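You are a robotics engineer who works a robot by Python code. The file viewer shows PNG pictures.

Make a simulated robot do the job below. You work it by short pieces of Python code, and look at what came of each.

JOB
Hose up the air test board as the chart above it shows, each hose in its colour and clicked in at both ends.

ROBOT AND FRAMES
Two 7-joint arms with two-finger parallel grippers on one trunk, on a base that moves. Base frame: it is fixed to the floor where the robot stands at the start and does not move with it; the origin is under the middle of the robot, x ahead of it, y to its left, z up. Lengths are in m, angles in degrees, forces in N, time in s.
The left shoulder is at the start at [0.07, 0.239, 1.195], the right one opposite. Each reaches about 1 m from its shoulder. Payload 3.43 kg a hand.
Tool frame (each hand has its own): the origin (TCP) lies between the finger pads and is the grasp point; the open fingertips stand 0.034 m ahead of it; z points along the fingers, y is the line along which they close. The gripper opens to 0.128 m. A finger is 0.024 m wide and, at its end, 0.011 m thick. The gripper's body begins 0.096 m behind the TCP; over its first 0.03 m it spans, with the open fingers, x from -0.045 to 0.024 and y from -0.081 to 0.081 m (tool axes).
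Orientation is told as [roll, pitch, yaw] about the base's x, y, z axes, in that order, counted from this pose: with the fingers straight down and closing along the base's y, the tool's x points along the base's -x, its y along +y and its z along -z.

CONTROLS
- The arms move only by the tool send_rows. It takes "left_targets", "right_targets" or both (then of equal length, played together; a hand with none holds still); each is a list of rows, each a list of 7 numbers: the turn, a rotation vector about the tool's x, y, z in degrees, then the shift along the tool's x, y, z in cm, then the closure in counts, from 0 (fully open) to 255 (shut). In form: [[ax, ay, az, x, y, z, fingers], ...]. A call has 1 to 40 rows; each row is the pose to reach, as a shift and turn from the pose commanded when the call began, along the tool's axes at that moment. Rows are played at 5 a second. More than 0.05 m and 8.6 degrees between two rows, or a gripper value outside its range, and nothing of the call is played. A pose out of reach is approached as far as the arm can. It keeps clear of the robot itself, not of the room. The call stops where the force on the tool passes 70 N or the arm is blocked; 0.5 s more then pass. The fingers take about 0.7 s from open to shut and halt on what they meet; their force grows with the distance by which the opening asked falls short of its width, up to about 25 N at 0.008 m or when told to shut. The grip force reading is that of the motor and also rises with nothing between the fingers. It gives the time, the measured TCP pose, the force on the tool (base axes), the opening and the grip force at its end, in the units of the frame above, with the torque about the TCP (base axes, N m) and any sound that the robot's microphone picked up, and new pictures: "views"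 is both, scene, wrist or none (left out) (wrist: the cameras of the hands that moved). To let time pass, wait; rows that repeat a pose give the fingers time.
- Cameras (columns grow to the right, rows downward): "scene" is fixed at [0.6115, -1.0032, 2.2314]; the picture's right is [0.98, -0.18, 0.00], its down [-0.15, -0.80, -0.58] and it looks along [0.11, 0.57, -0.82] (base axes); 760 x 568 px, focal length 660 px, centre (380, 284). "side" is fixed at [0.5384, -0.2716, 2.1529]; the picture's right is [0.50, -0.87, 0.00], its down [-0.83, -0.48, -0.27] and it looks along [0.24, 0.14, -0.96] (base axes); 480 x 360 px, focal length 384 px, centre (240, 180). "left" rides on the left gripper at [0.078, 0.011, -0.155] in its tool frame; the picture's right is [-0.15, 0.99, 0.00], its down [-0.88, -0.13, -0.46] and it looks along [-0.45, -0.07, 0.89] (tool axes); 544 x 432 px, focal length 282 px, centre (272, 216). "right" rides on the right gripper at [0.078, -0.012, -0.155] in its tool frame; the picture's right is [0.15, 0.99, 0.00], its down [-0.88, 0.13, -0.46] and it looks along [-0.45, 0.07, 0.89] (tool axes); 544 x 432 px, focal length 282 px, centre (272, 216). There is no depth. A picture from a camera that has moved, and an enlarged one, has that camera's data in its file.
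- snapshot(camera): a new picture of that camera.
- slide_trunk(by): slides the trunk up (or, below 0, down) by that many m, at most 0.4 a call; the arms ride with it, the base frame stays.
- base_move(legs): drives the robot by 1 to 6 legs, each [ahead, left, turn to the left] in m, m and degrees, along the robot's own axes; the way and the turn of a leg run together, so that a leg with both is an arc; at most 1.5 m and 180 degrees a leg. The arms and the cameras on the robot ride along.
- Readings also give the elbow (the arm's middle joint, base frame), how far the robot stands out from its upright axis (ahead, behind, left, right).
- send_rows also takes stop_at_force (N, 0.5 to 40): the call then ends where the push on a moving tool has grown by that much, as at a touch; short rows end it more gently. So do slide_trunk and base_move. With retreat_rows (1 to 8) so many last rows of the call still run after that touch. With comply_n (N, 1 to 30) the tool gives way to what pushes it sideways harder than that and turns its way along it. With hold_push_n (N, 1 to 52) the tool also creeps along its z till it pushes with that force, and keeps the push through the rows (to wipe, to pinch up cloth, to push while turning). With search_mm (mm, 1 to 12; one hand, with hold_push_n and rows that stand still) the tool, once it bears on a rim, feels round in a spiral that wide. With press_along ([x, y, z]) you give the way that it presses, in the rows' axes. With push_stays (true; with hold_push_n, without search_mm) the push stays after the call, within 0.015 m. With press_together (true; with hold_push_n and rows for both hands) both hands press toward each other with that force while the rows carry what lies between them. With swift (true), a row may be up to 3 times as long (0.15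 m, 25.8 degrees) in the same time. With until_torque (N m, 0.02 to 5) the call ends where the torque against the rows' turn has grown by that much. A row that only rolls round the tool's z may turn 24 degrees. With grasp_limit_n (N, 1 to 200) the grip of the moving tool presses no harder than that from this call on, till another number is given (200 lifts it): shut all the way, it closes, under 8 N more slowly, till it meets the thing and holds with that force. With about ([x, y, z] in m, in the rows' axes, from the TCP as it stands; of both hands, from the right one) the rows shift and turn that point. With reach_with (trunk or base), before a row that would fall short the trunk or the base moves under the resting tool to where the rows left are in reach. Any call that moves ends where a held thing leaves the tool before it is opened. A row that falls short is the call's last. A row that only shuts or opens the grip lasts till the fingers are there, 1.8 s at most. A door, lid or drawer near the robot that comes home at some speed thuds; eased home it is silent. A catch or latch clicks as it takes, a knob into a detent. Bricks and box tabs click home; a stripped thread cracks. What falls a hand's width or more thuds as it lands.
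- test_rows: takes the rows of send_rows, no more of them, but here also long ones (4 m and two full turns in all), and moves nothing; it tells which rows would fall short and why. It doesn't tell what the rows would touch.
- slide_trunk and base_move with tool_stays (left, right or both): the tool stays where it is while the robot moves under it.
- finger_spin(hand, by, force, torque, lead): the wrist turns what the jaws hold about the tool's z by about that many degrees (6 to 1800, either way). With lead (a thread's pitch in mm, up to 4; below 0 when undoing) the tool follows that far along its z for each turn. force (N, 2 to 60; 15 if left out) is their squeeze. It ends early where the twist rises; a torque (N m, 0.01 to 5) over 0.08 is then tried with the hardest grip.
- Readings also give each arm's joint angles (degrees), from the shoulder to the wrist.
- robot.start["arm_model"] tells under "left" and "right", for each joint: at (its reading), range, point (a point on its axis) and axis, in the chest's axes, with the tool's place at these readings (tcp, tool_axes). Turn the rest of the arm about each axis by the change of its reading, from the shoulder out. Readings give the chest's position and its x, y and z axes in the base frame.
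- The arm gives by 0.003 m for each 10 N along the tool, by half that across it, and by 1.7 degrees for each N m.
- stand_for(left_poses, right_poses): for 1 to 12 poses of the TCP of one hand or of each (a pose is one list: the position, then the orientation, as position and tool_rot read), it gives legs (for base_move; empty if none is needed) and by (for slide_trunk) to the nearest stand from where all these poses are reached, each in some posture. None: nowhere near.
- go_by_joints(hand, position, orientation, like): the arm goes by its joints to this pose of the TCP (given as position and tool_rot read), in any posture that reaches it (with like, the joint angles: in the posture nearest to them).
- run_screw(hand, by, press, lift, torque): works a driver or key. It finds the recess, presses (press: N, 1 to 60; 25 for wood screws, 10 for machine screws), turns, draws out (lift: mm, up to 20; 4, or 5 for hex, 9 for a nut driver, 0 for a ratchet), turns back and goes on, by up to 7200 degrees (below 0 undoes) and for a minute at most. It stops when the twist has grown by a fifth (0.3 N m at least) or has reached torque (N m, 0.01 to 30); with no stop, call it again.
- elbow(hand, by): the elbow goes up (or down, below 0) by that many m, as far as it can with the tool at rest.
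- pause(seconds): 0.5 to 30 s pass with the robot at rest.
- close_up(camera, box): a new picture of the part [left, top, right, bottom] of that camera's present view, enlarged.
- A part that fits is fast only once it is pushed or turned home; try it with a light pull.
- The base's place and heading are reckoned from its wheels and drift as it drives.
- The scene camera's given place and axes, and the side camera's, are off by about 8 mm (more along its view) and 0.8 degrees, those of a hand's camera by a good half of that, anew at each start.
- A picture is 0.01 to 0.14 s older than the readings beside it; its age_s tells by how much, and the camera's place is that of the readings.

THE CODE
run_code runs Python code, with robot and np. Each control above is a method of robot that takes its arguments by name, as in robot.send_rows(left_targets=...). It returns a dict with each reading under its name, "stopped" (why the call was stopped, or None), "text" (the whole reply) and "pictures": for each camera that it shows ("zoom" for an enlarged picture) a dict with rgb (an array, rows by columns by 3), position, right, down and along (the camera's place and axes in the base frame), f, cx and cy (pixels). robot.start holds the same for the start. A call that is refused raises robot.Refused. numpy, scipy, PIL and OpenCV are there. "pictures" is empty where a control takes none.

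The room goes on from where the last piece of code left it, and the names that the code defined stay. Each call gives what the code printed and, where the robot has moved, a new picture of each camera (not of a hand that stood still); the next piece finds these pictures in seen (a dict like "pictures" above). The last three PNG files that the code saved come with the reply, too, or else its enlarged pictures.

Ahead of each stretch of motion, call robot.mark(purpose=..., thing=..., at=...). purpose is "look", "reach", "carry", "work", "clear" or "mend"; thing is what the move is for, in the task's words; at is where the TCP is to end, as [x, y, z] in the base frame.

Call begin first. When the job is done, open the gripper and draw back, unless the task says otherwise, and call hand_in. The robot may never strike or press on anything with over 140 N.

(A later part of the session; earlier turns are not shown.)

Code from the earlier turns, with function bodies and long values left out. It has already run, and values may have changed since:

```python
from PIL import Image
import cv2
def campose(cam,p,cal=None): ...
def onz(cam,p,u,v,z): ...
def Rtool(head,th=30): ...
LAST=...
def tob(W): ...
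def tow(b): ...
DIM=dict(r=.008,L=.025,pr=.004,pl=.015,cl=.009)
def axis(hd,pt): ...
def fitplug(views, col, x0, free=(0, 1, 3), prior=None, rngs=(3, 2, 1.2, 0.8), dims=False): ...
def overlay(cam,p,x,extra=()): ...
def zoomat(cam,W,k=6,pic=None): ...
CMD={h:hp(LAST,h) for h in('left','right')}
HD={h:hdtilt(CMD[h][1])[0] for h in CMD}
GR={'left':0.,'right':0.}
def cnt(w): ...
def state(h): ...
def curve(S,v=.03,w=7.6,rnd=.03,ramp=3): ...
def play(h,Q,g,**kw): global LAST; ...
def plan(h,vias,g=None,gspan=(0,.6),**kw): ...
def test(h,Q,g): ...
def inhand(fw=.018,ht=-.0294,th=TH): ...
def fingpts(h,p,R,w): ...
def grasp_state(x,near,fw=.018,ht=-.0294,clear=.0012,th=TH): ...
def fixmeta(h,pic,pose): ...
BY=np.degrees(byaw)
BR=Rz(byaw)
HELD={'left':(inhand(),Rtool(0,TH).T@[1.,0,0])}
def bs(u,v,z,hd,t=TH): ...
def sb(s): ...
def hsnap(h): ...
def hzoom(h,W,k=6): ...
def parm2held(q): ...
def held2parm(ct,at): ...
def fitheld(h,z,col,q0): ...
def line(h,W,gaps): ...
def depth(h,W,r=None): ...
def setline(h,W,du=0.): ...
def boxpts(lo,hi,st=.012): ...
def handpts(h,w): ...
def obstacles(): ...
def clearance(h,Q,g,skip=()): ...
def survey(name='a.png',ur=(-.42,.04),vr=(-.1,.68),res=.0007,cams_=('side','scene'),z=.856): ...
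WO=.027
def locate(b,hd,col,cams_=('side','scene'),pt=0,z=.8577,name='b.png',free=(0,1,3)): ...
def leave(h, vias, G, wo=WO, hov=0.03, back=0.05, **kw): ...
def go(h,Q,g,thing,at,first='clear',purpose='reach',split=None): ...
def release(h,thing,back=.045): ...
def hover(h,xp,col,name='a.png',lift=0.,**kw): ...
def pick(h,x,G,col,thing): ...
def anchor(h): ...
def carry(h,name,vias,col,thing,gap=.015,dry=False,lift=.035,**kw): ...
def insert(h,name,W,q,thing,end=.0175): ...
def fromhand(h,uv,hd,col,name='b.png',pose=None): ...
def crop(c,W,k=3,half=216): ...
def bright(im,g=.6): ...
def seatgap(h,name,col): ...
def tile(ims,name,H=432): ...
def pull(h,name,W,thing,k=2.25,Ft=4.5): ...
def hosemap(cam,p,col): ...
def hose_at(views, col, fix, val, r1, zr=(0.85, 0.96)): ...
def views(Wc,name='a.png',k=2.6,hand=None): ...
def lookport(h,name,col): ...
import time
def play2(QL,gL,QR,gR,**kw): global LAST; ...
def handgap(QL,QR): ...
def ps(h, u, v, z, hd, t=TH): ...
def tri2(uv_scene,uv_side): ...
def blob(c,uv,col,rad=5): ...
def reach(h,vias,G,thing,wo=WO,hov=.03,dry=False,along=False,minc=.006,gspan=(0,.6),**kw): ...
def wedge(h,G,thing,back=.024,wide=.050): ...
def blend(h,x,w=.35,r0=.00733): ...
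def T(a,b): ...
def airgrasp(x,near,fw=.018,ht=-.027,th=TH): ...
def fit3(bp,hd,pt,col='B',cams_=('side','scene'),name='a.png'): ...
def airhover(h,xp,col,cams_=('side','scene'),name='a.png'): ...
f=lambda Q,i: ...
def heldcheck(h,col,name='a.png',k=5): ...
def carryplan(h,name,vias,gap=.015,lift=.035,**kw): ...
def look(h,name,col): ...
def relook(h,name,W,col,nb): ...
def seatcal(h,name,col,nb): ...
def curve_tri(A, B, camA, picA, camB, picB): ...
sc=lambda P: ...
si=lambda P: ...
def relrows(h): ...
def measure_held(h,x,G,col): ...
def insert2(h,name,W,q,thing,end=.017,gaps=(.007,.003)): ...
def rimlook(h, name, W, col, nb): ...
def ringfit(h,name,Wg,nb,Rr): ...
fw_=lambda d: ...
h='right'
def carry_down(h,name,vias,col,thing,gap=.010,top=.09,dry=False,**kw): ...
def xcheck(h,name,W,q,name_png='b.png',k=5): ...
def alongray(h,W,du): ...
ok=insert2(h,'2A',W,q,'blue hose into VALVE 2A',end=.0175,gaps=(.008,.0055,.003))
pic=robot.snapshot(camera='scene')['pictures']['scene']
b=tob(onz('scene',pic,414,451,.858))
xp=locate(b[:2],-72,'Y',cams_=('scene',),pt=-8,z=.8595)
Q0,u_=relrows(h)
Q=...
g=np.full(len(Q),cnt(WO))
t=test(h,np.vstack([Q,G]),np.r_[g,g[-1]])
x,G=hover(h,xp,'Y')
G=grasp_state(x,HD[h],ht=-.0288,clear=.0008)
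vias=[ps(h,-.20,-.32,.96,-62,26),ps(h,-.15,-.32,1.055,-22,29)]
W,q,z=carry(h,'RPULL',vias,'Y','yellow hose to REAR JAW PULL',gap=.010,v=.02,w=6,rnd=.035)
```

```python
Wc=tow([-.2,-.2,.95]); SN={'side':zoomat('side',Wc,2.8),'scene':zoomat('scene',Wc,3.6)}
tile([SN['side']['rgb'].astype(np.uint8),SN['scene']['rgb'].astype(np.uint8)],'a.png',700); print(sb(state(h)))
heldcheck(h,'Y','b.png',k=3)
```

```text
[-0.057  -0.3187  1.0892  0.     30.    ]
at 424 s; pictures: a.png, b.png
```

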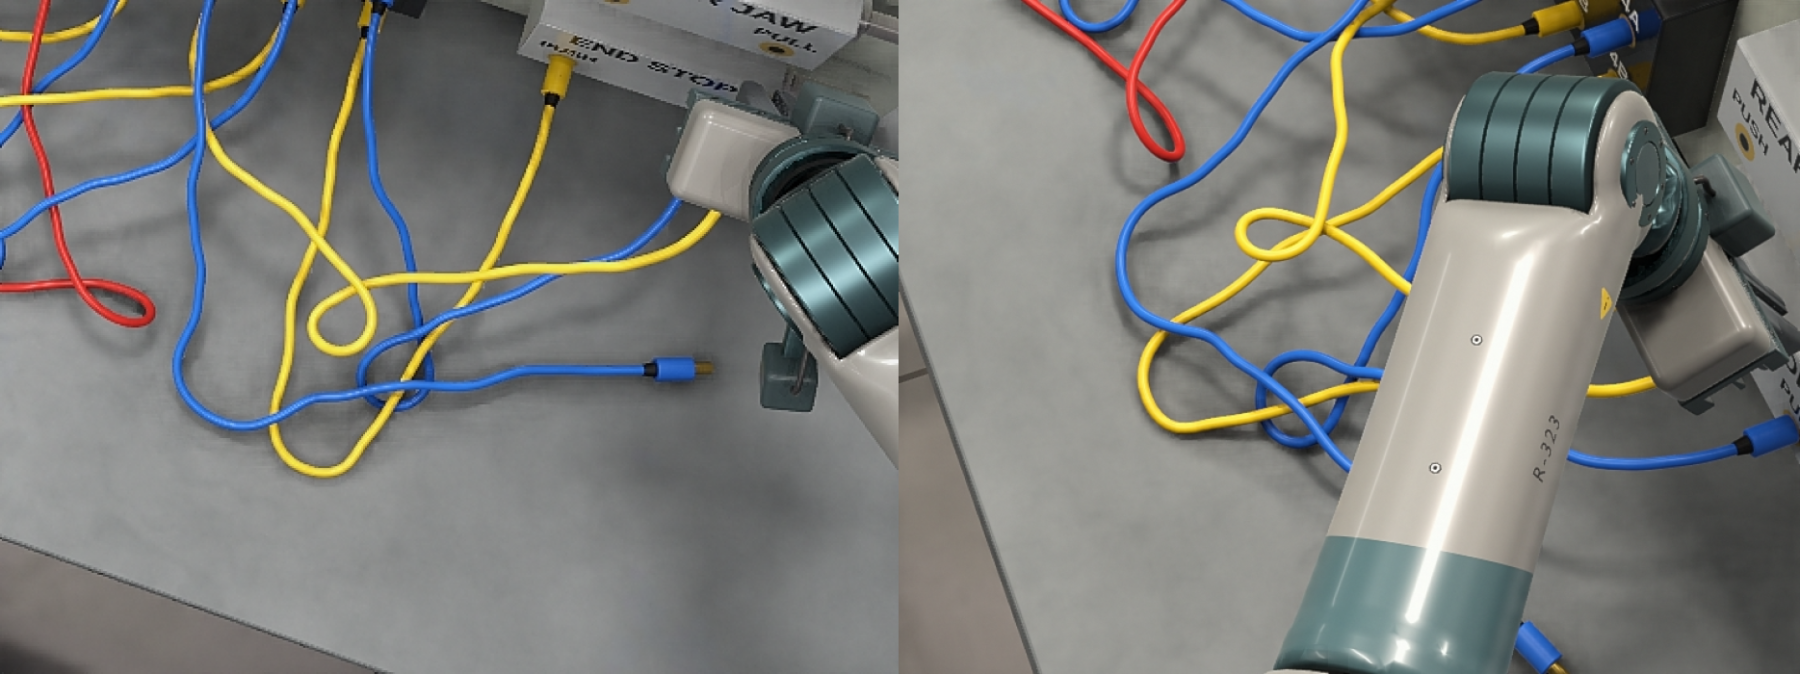

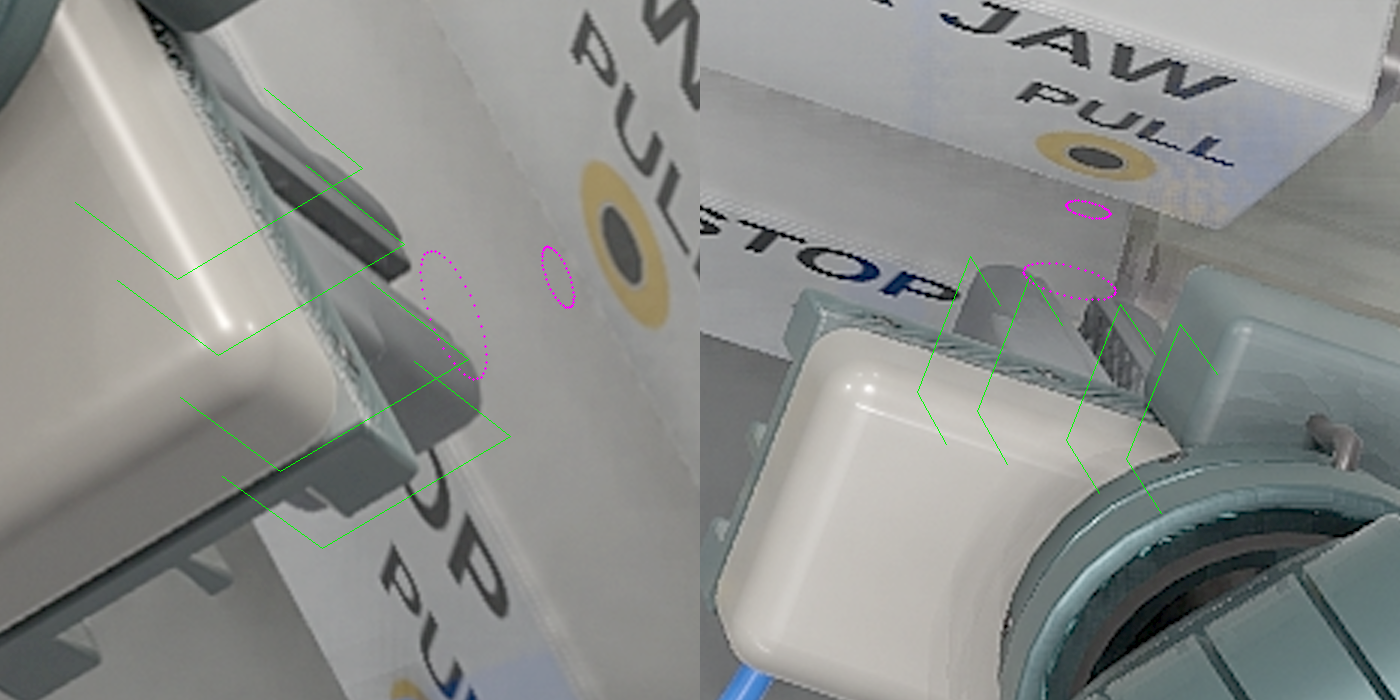

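```python
p,R=CMD[h]; c0=p+R@inhand(-.016,-.030); z=hzoom(h,c0,4)
best=None
for pt in(-15,0,15):
    x_,i=fitplug([(h,z,1)],'Y',[*c0,BY,pt],free=(0,1,2,3,4),prior={0:.004,1:.004,2:.004},rngs=(6,4,2,1.2)); print((held2parm((x_[:3]-p)@R,axis(x_[3],x_[4])@R)*[1e3,1e3,1e3,1,1]).round(1),i)
    if best is None or i['med']<best[0]: best=(i['med'],x_)
x_=best[1]; Image.fromarray(overlay(h,z,x_)).save('a.png')
ks={c:SN[c]['rgb'].shape[0]/674 for c in SN}
print('loop tip',T((1243,232),(330,347)),'B4 bend',T((1125,270),(182,375)),'B3 loop',T((1265,410),(365,385)))
```

```text
[-11.    0.7 -37.9  -2.1   7.1] {'n': [66], 'med': 0.017696779528948457}
[-11.    0.7 -37.9  -2.1   7.1] {'n': [66], 'med': 0.01770459256061522}
[-11.    0.7 -37.9  -2.1   7.1] {'n': [66], 'med': 0.01770832457868128}
loop tip (array([-0.2321, -0.1339,  0.9695]), 0.2) B4 bend (array([-0.265 , -0.0555,  0.8212]), 7.8) B3 loop (array([-0.2295, -0.1706,  0.835 ]), 3.2)
at 424 s; pictures: a.png
```

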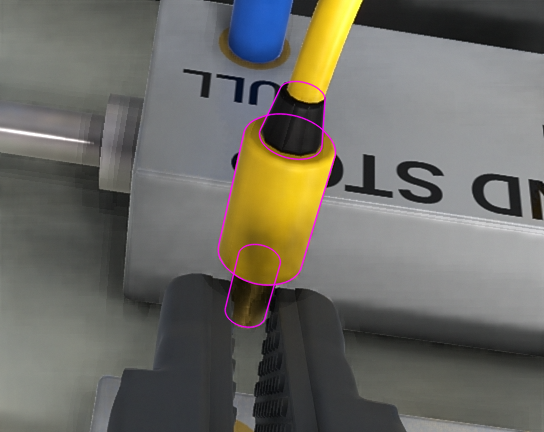

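```python
HELD[h]=parm2held(np.array([-.012,0,-.037,0,7.])); anchor(h)
S=ps(h,-.215,-.325,.8595,-70,22)
Q,g=plan(h,[ps(h,-.16,-.32,1.03,-28,27),ps(h,-.21,-.325,.93,-62,23),S],v=.018,w=5,rnd=.04,ramp=4)
clearance(h,Q,g); t=test(h,Q,g); assert 'every row' in t
robot.mark(purpose='mend',thing='yellow hose plug: set it down to grip it anew',at=S[:3].tolist()); r=play(h,Q,g)
views(tow([-.22,-.2,.92]),'a.png',3.2)
```

```text
near: {'cyl-11.0': (0.0262, 0)}
21 rows: every row is in reach
t 429.0 stopped None err mm [-1.1  1.1 -0.9] deg [-0.1 -0.1  0.4] F(board) [ 0.2 -0.1 -0.6] w 0.0069 gf 24.6 q [93.1, 49.1, -107.3, 116.3, 70.2, -92.2, 139.0] ["right joints allow a turn about the tool's z of: [30.0, -310.0]"]
at 429 s; pictures: scene, right, side, a.png
```

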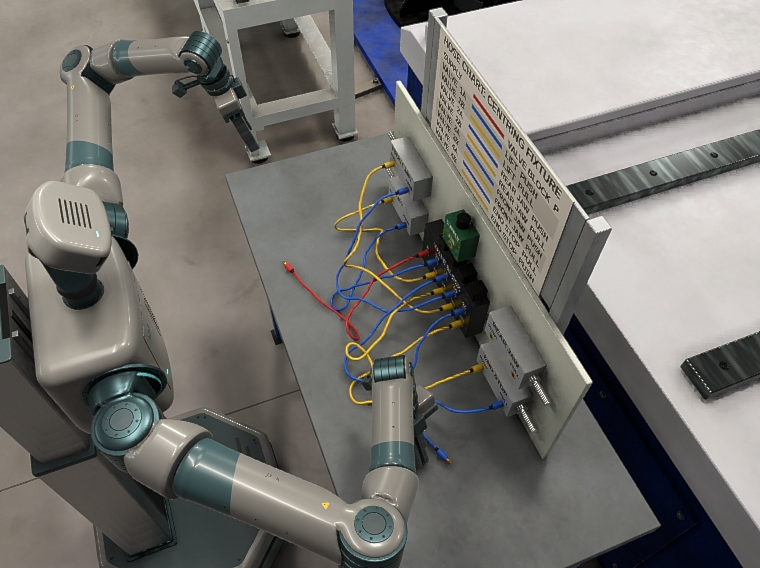

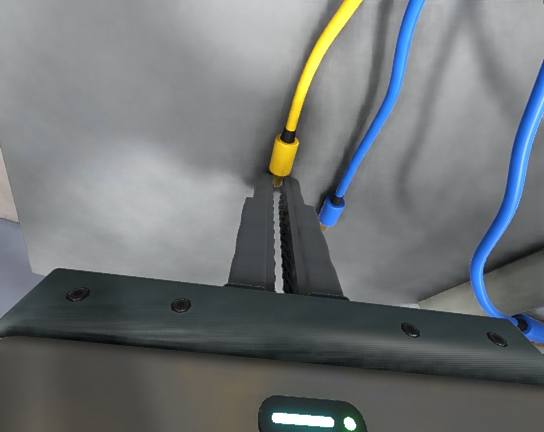

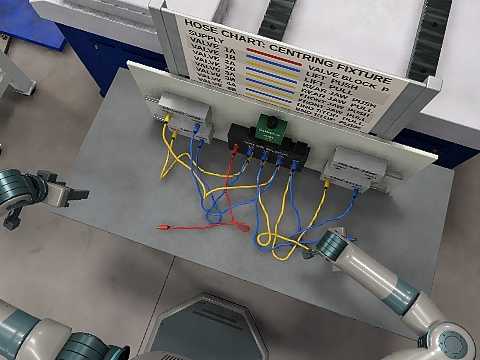

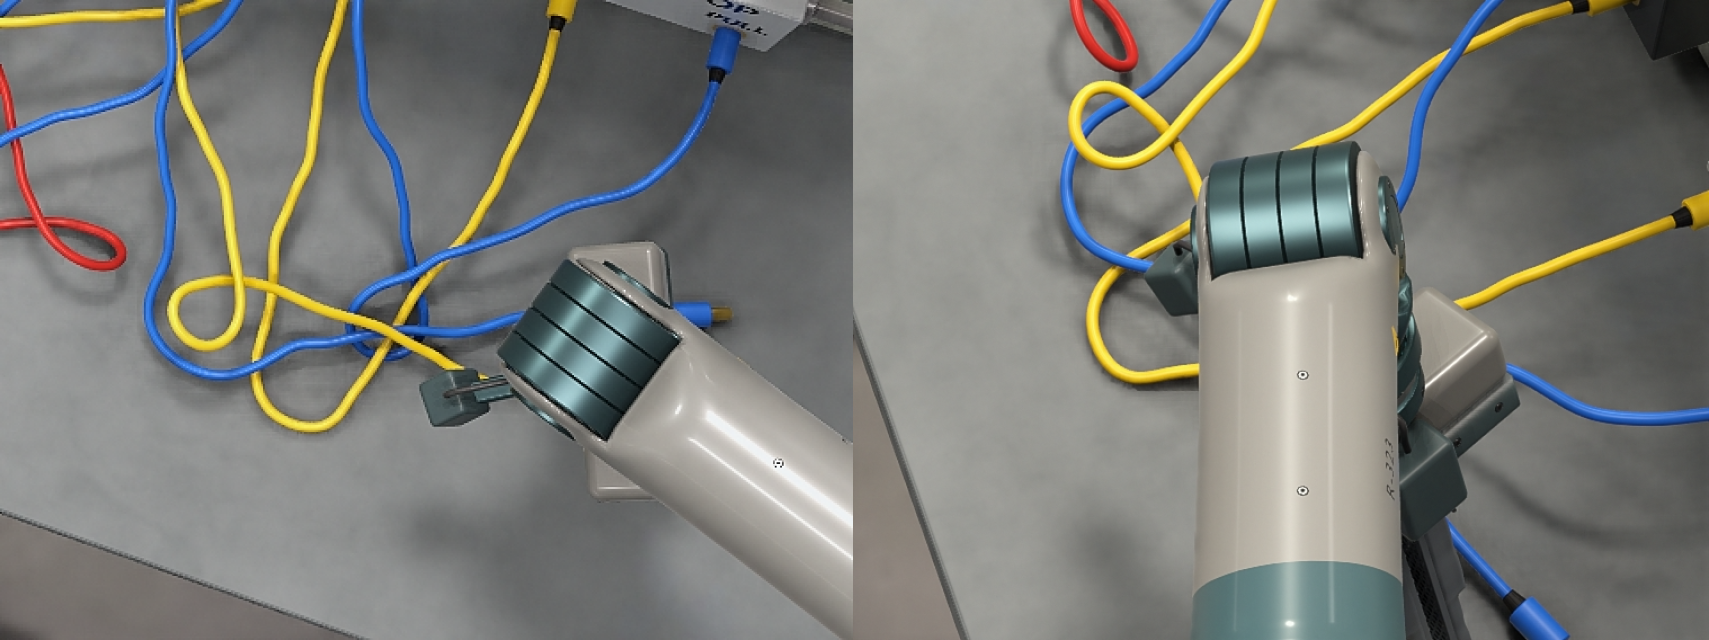

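```python
s0=state(h); r=play(h,np.array([s0,s0]),np.array([cnt(WO)]*2)); time.sleep(2.5)
Image.fromarray(cv2.resize(hsnap(h)['rgb'].astype(np.uint8),None,fx=2,fy=2)).save('c.png')
```

```text
t 430.3 stopped None err mm [-1.4  0.7 -0.5] deg [-0.1 -0.1  0.3] F(board) [ 0.2 -0.5  0.5] w 0.0265 gf 0.1 q [93.1, 49.2, -107.3, 116.3, 70.3, -92.2, 138.9] ["right joints allow a turn about the tool's z of: [30.0, -310.0]"]
at 431 s; pictures: scene, right, side, c.png
```

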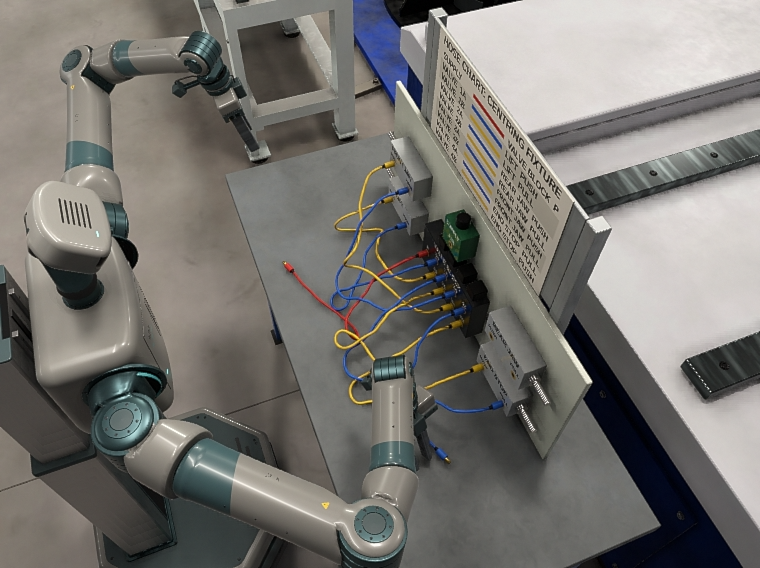

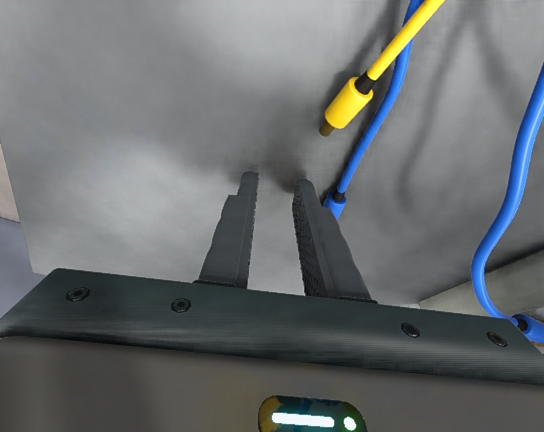

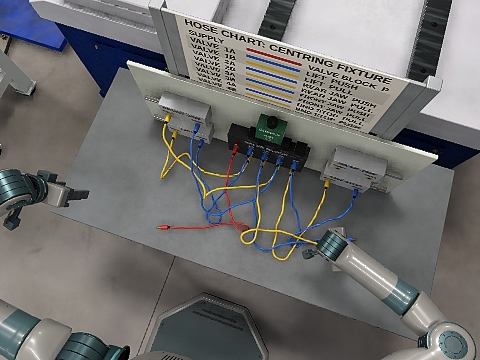

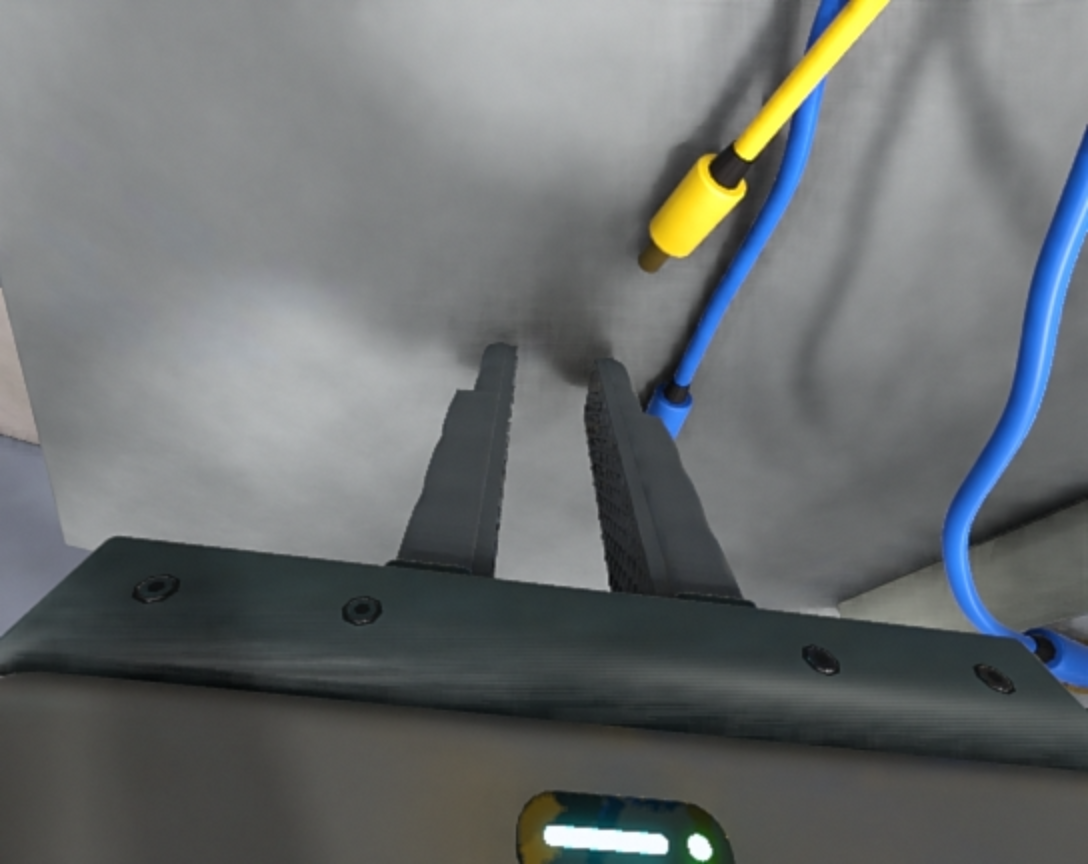

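```python
pose=CMD[h]; full=fixmeta(h,hsnap(h),pose); W0=onz(h,full,348,103,.861); z=hzoom(h,W0,5)
x,i=fitplug([(h,z,1)],'Y',[*W0,BY-88,-10],free=(0,1,3),rngs=(6,4,2)); x,i=fitplug([(h,z,1)],'Y',x[:5],free=(0,1,2,3,4),rngs=(2,1.2,1)); print(tob(x[:3]),x[3]-BY,x[4],i)
Image.fromarray(overlay(h,z,x)).save('b.png')
Wc=tow([-.21,-.17,.93]); SN={'side':zoomat('side',Wc,3.6),'scene':zoomat('scene',Wc,5)}
tile([SN['side']['rgb'].astype(np.uint8),SN['scene']['rgb'].astype(np.uint8)],'a.png',700)
V=[(c,SN[c],hosemap(c,SN[c],'Y')) for c in SN]
for v_ in(-.06,-.08,-.10,-.12,-.14): print(hose_at(V,'Y',1,v_,(-.24,-.15),(.9,1.02)))
```

```text
[-0.2016 -0.2767  0.8603] -84.63251549970019 -17.151438716541744 {'n': [68], 'med': 0.015499162974340421}
(array([-0.2275, -0.06  ,  0.9025]), 2.8)
(array([-0.2235, -0.08  ,  0.9   ]), 2.8)
(array([-0.236, -0.1  ,  1.009]), 2.8)
(array([-0.2195, -0.12  ,  0.934 ]), -0.9)
(array([-0.225, -0.14 ,  0.973]), -2.2)
at 431 s; pictures: b.png, a.png
```

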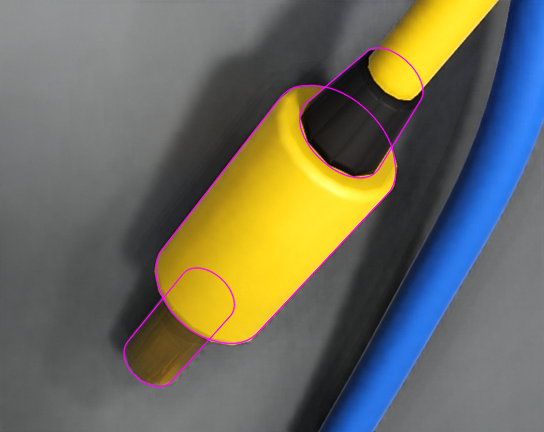

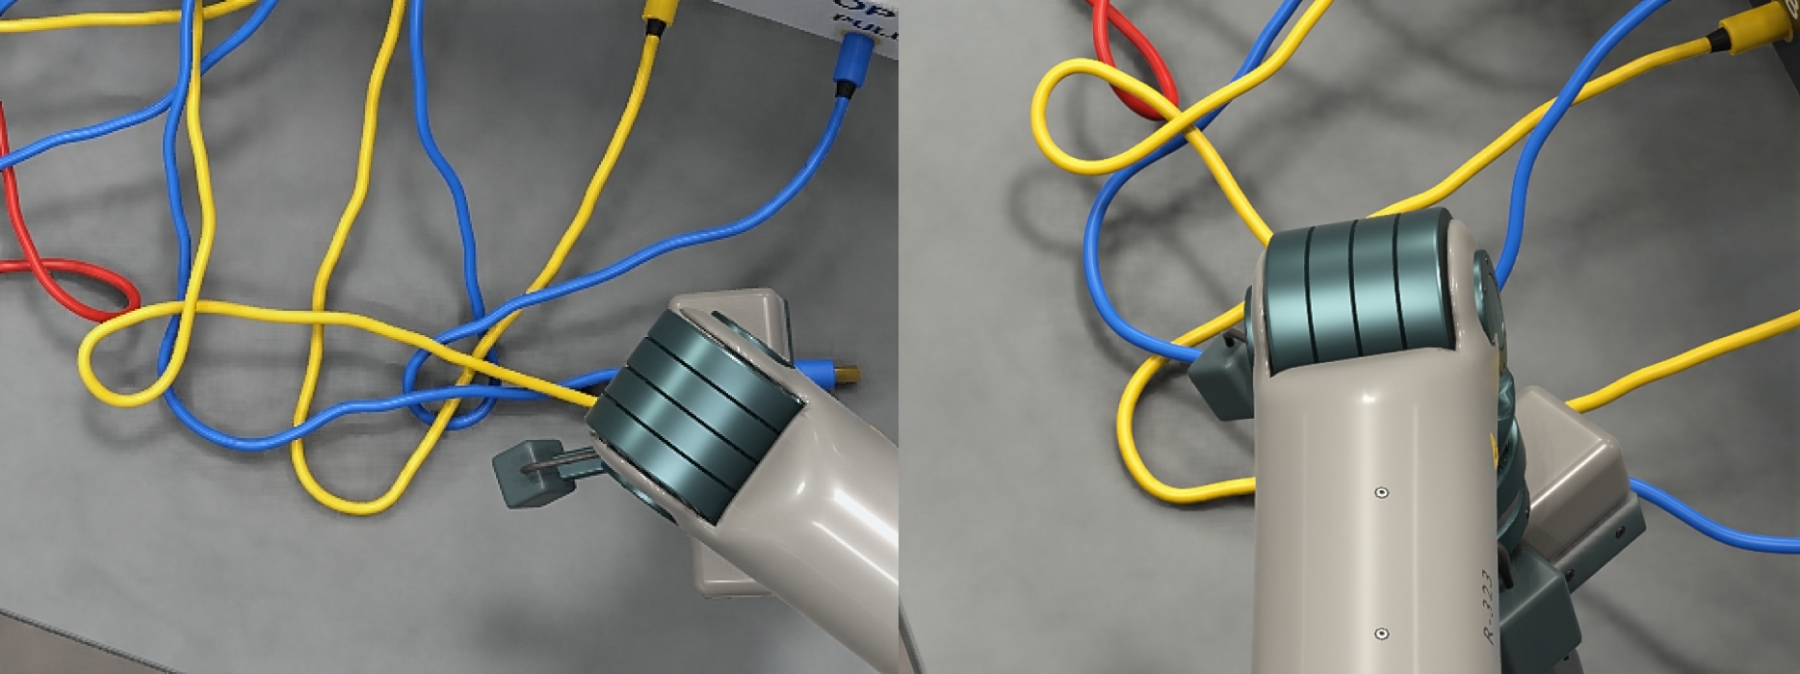

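```python
x=blend(h,np.r_[x[:5],.00733,x[6]],w=1,r0=.00728); print(tob(x[:3]))
G=grasp_state(x,HD[h],ht=-.028,clear=-.001); print(sb(G),sb(state(h)))
Q,g=plan(h,[state(h)+[0,0,.022,-2,-1],G+[0,0,.022,0,0]],g=cnt(.024),v=.015,w=4,ramp=2,rnd=.015); t=test(h,np.vstack([Q,G]),np.r_[g,g[-1]]); assert 'every row' in t
robot.mark(purpose='mend',thing='yellow hose plug: grip it anew',at=G[:3].tolist()); r=play(h,Q,g)
def hover3(h,xp,col,r0=.00738,name='a.png',**kw):
    z=hzoom(h,xp[:3]); o=campose(h,z)[0]
    x,i=fitplug([(h,z,1)],col,xp[:5],free=(0,1,3),rngs=(6,4,2)); x,i=fitplug([(h,z,1)],col,x[:5],free=(0,1,2,3,4),rngs=(2,1.2,1))
    x[:3]=o+(x[:3]-o)*DIM['r']/r0; G=grasp_state(x,HD[h],**kw)
    print('plug',tob(x[:3]),round(x[3]-BY,1),round(x[4],1),i,'move',((tob(G[:3])-tob(CMD[h][0]))*1000).round(1),(G-state(h))[3:].round(1))
    z2=hzoom(h,x[:3],3.5); w=.128*(1-GR[h]/255); fp=fingpts(h,G[:3],Rtool(*G[3:]),w-.002)+fingpts(h,G[:3],Rtool(*G[3:]),w+.02)
    tile([overlay(h,z,x),overlay(h,z2,x,fp)],name,500); return x,G
print(DIM); x,G=hover3(h,x,'Y',ht=-.028,clear=-.001)
```

```text
[-0.2021 -0.2763  0.8613]
[ -0.2029  -0.2674   0.8934 -84.6325  12.8486] [ -0.2092  -0.341    0.8945 -70.      22.    ]
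10 rows: every row is in reach
t 433.6 stopped None err mm [-1.5  0.3  1.5] deg [-0.1  0.3  0. ] F(board) [0.5 0.4 0.2] w 0.0246 gf 0.1 q [93.1, 42.9, -101.3, 110.7, 83.1, -92.1, 152.7] ["right joints allow a turn about the tool's z of: [20.0, -320.0]"]
{'r': 0.00737, 'L': 0.0248, 'pr': 0.0037, 'pl': 0.013, 'cl': 0.008}
plug [-0.202  -0.2749  0.8604] -84.7 -17.7 {'n': [67], 'med': 0.017762912774611055} move [  0.2   1.1 -22.9] [-0.1 -0.6]
at 434 s; pictures: scene, right, side, a.png
```

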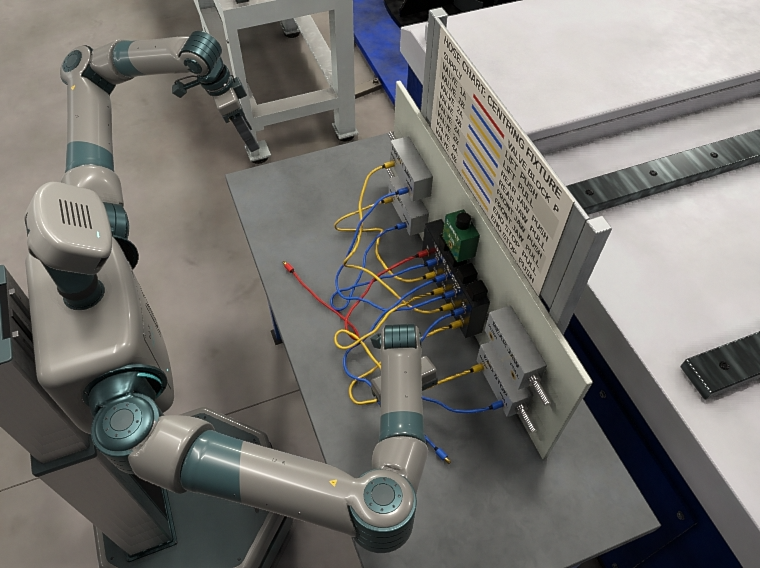

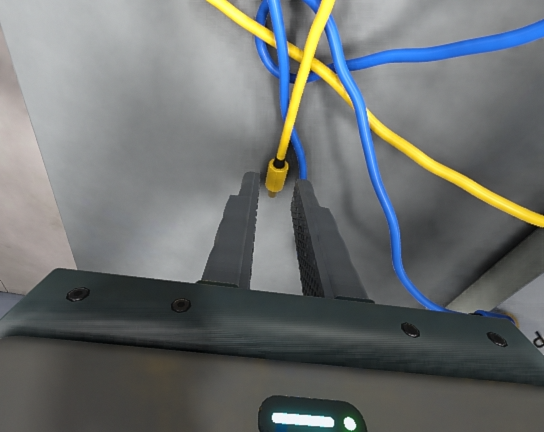

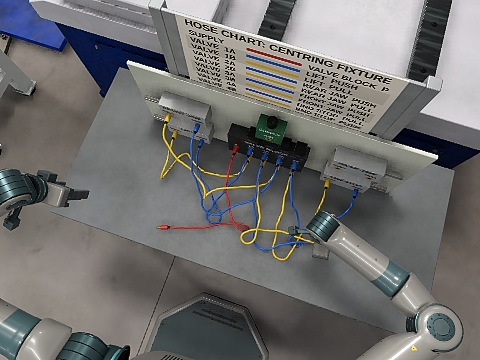

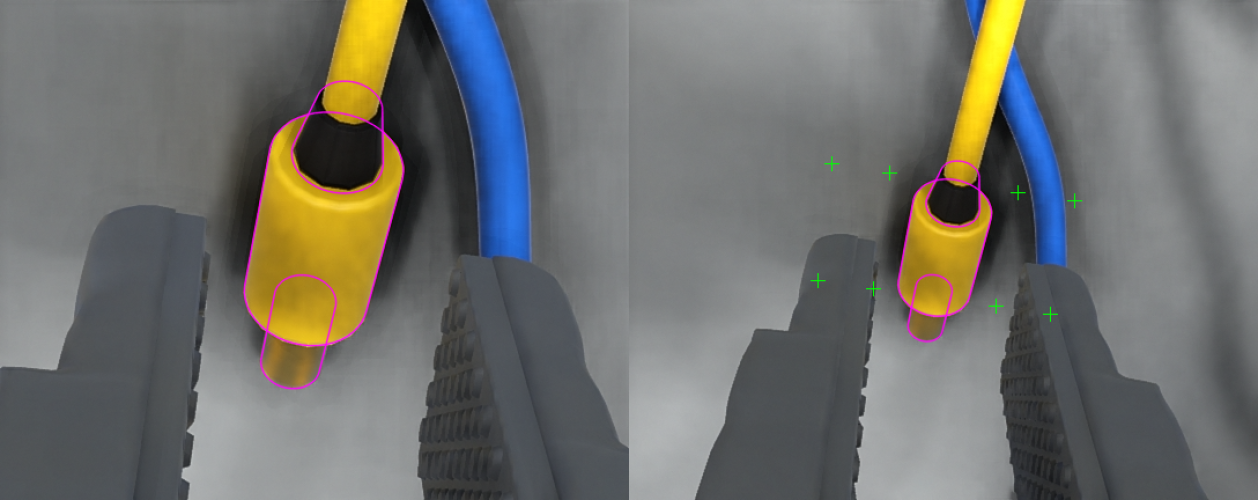

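```python
def pick_checked(h,x,G,col,thing,purpose='reach',tol=.0018):
    Q,g=plan(h,[G],v=.015,ramp=2); robot.mark(purpose=purpose,thing=thing,at=G[:3].tolist()); play(h,Q,g)
    z=hzoom(h,x[:3]); o=campose(h,z)[0]
    x2,i=fitplug([(h,z,1)],col,x[:5],free=(0,1,3),rngs=(6,4,2)); x2,i=fitplug([(h,z,1)],col,x2[:5],free=(0,1,2,3,4),rngs=(2,1.2,1))
    Rg=Rtool(*G[3:]); q0=held2parm((x2[:3]-G[:3])@Rg,axis(x2[3],x2[4])@Rg); print('before closing',(q0[:3]*1000).round(1),q0[3:].round(1),i); Image.fromarray(overlay(h,z,x2)).save('a.png')
    if not(abs(q0[0]-.0185)<tol+.001 and abs(q0[1])<.004 and i['med']<.1): return None,x2
    play(h,G[None],np.array([255.])); return measure_held(h,x2,G,col),x2
q,x2=pick_checked(h,x,G,'Y','yellow hose plug: grip it anew',purpose='mend')
```

```text
t 434.8 stopped None err mm [-0.8 -0.2  1.5] deg [-0.3  0.1  0. ] F(board) [-0.2 -0.3  1.2] w 0.0246 gf 0.0 q [90.8, 42.6, -101.7, 110.2, 81.0, -90.3, 153.0] ["right joints allow a turn about the tool's z of: [20.0, -320.0]"]
before closing [ 20.2  -0.4 -29. ] [-0.2  1.1] {'n': [67], 'med': 0.03135428249141493}
t 435.3 stopped None err mm [-1.  -0.3  1.4] deg [ 0.3 -0.   0.1] F(board) [0.9 0.  1.7] w 0.0136 gf 25.0 q [90.7, 42.9, -101.6, 110.4, 80.8, -90.0, 153.0] ["right joints allow a turn about the tool's z of: [20.0, -320.0]"]
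planned [ 20.17   0.   -29.04] [0.  1.1] held [ 20.47   0.26 -28.61] [1.5 2.4] {'n': 49, 'med': 0.41}
at 435 s; pictures: scene, right, side, a.png, b.png
```

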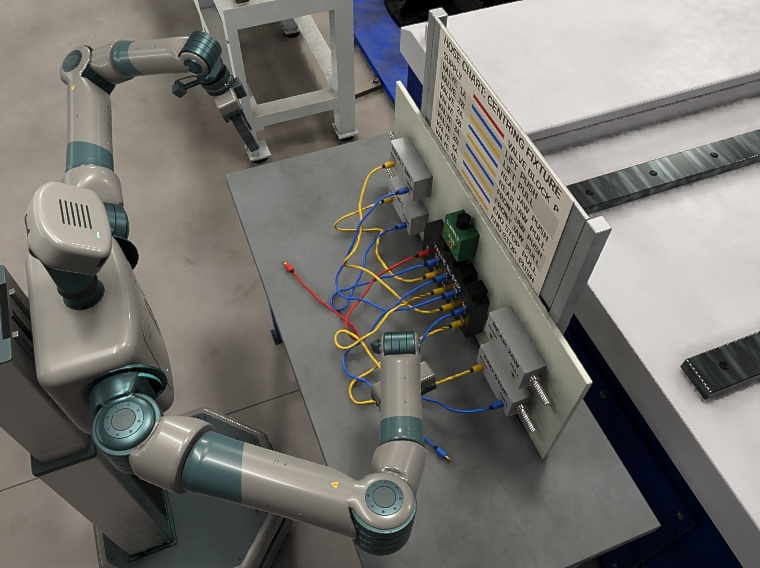

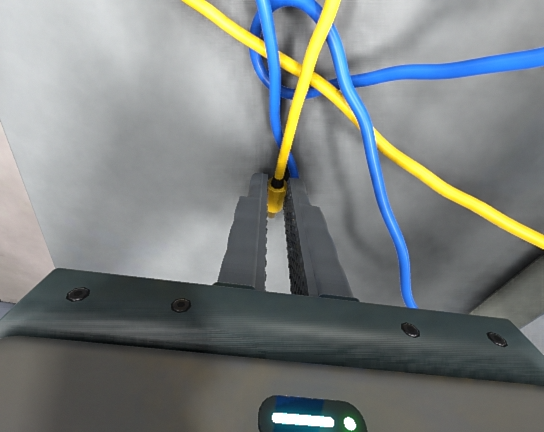

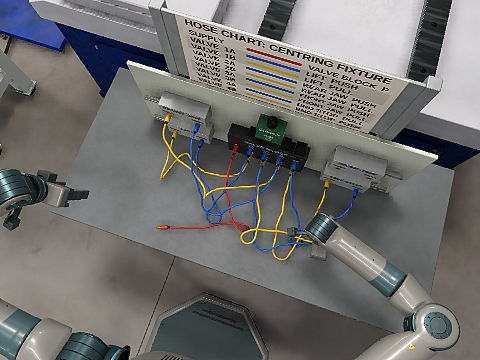

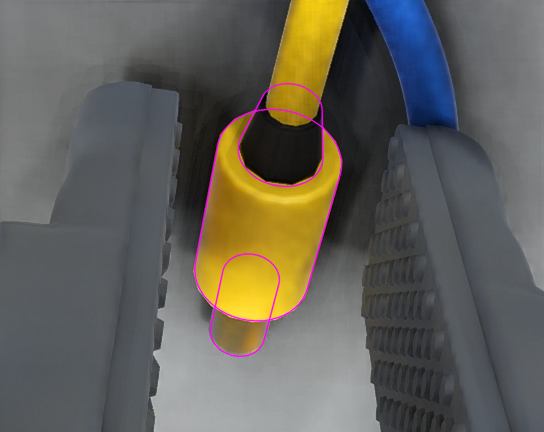

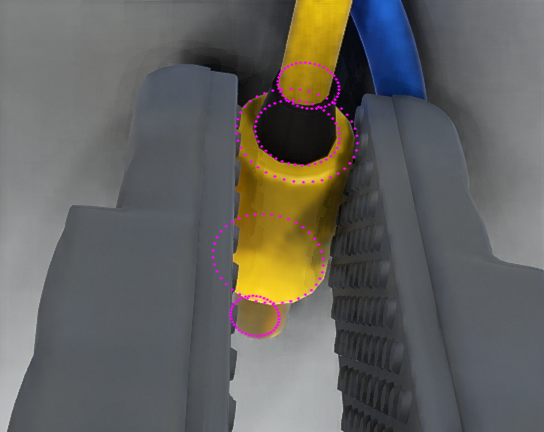

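```python
vias=[ps(h,-.205,-.295,.97,-70,17),ps(h,-.15,-.315,1.055,-24,26)]
W,q,z=carry(h,'RPULL',vias,'Y','yellow hose to REAR JAW PULL',gap=.010,v=.02,w=6,rnd=.035)
xcheck(h,'RPULL',W,q)
```

```text
near: {'cyl-11.0': (0.0269, 21)}
22 rows: every row is in reach
t 440.2 stopped None err mm [ 0.8  0.6 -1.2] deg [-0.1 -0.1 -0.1] F(board) [ 0.8  0.7 -0.6] w 0.0135 gf 25.1 q [104.3, 50.4, -94.3, 99.7, 78.7, -77.2, 51.1] ["right joints allow a turn about the tool's z of: [120.0, -220.0]"]
held [ 20.5    0.2  -28.58] [0.5 2.4] {'n': 49, 'med': 0.35}
ports [('RPUSH', 113), ('RPULL', 63)]
board offset mm [ 0.71 -0.39  0.92] prior [ 0.6 -1.5  1.2] rot deg [ 0.35  0.04 -0.19] res 0.5
scene 55 [-0.7  0.2 -0.6]
side 35 [-0.7  0.5  0.2]
at 443 s; pictures: scene, right, side, a.png, b.png
```

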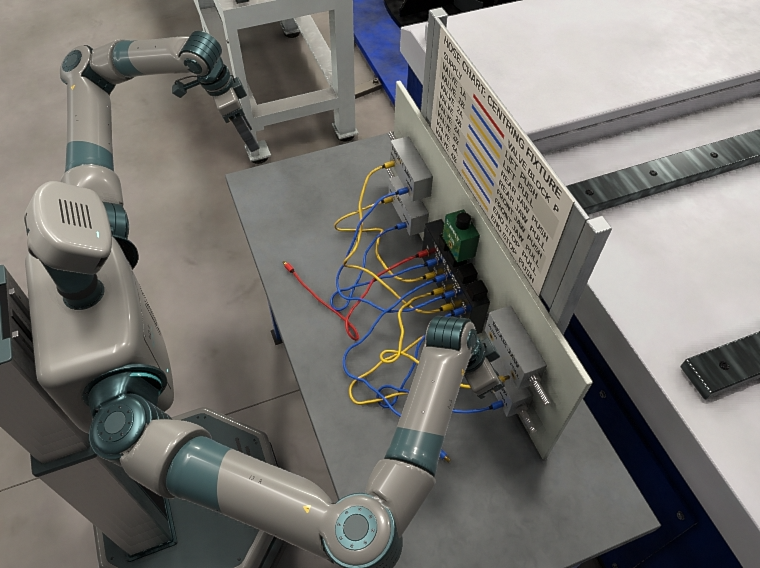

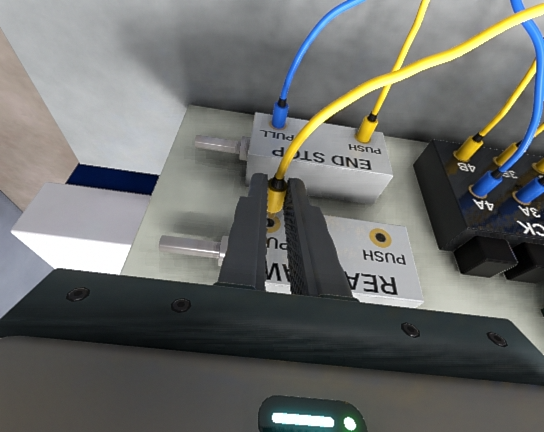

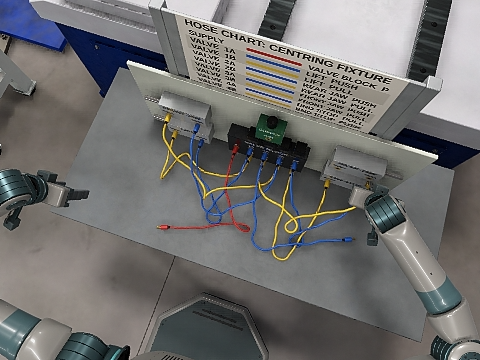

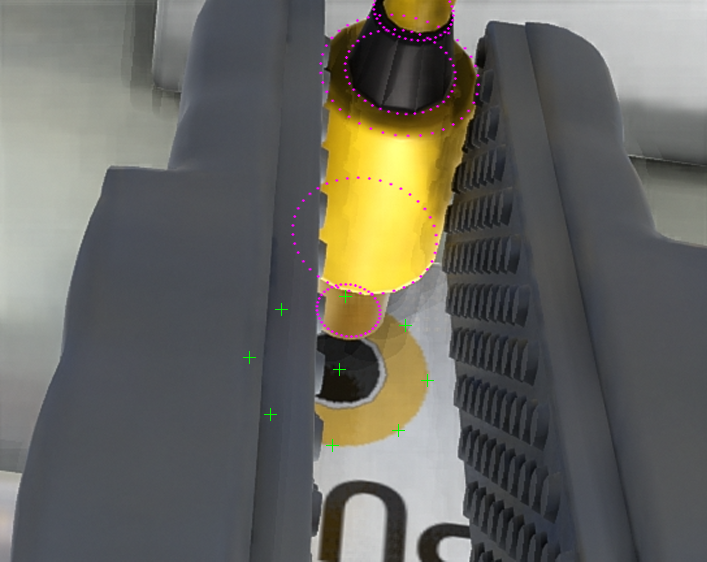

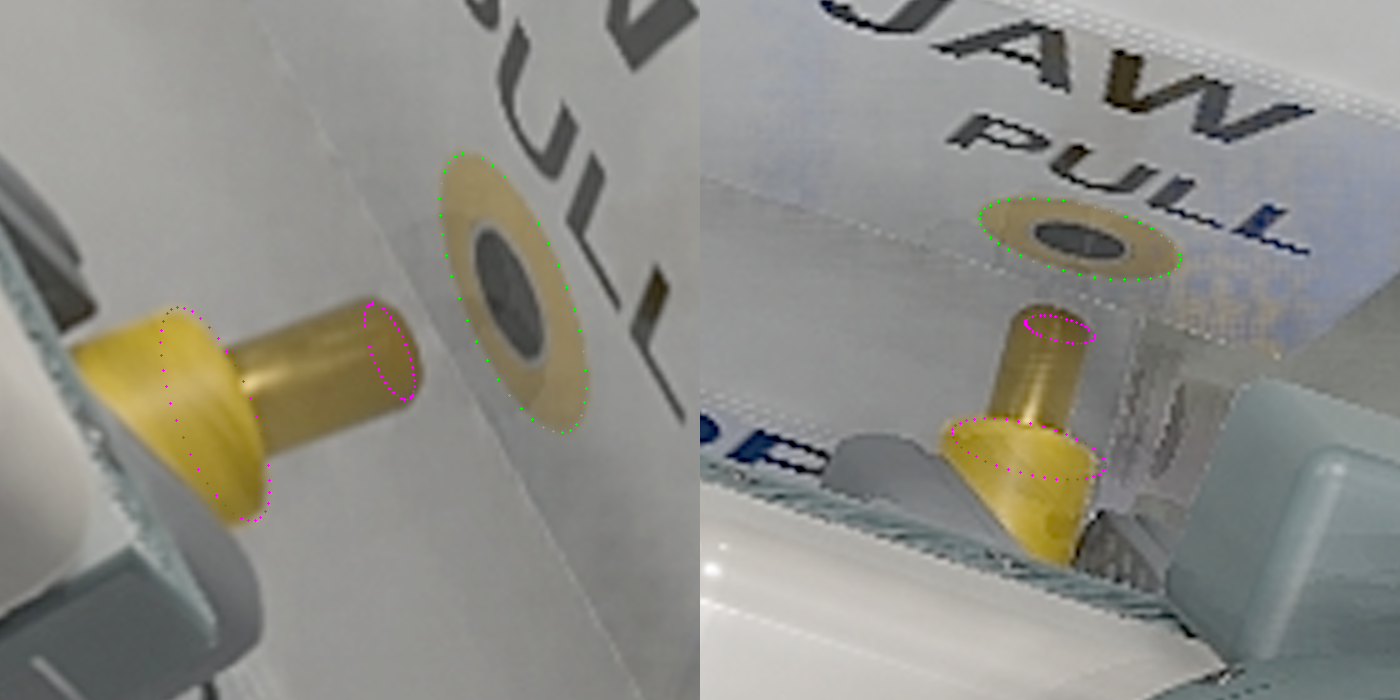

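```python
W=alongray(h,W,-.0004)-BR[:,1]*.0003; ok=insert2(h,'RPULL',W,q,'yellow hose into REAR JAW PULL',end=.0172,gaps=(.0065,.003)); print(ok)
views(tow([-.2,-.28,.89]),'a.png',3)
```

```text
t 445.7 stopped None err mm [-3.1 -0.2  0. ] deg [-0.4  0.5 -0.4] F(board) [-9.5 -1.7  1.2] w 0.0134 gf 25.2 q [104.6, 47.6, -95.4, 94.0, 80.0, -76.4, 48.2] ["right joints allow a turn about the tool's z of: [120.0, -220.0]", 'heard: snap']
tip rel. port [13.82 -0.65 -0.47]
t 446.6 stopped None err mm [ 2.6  0.1 -1.2] deg [-0.2 -0.3 -0.2] F(board) [ 3.4 -2.4  0.9] w 0.0134 gf 24.8 q [104.6, 48.3, -95.2, 95.4, 79.1, -76.1, 49.3] ["right joints allow a turn about the tool's z of: [120.0, -220.0]"]
pull 3.4 N (mean [2.37, -1.81, 1.74]), moved 0.60 mm -> HOLDS
True
at 447 s; pictures: scene, right, side, b.png, a.png
```

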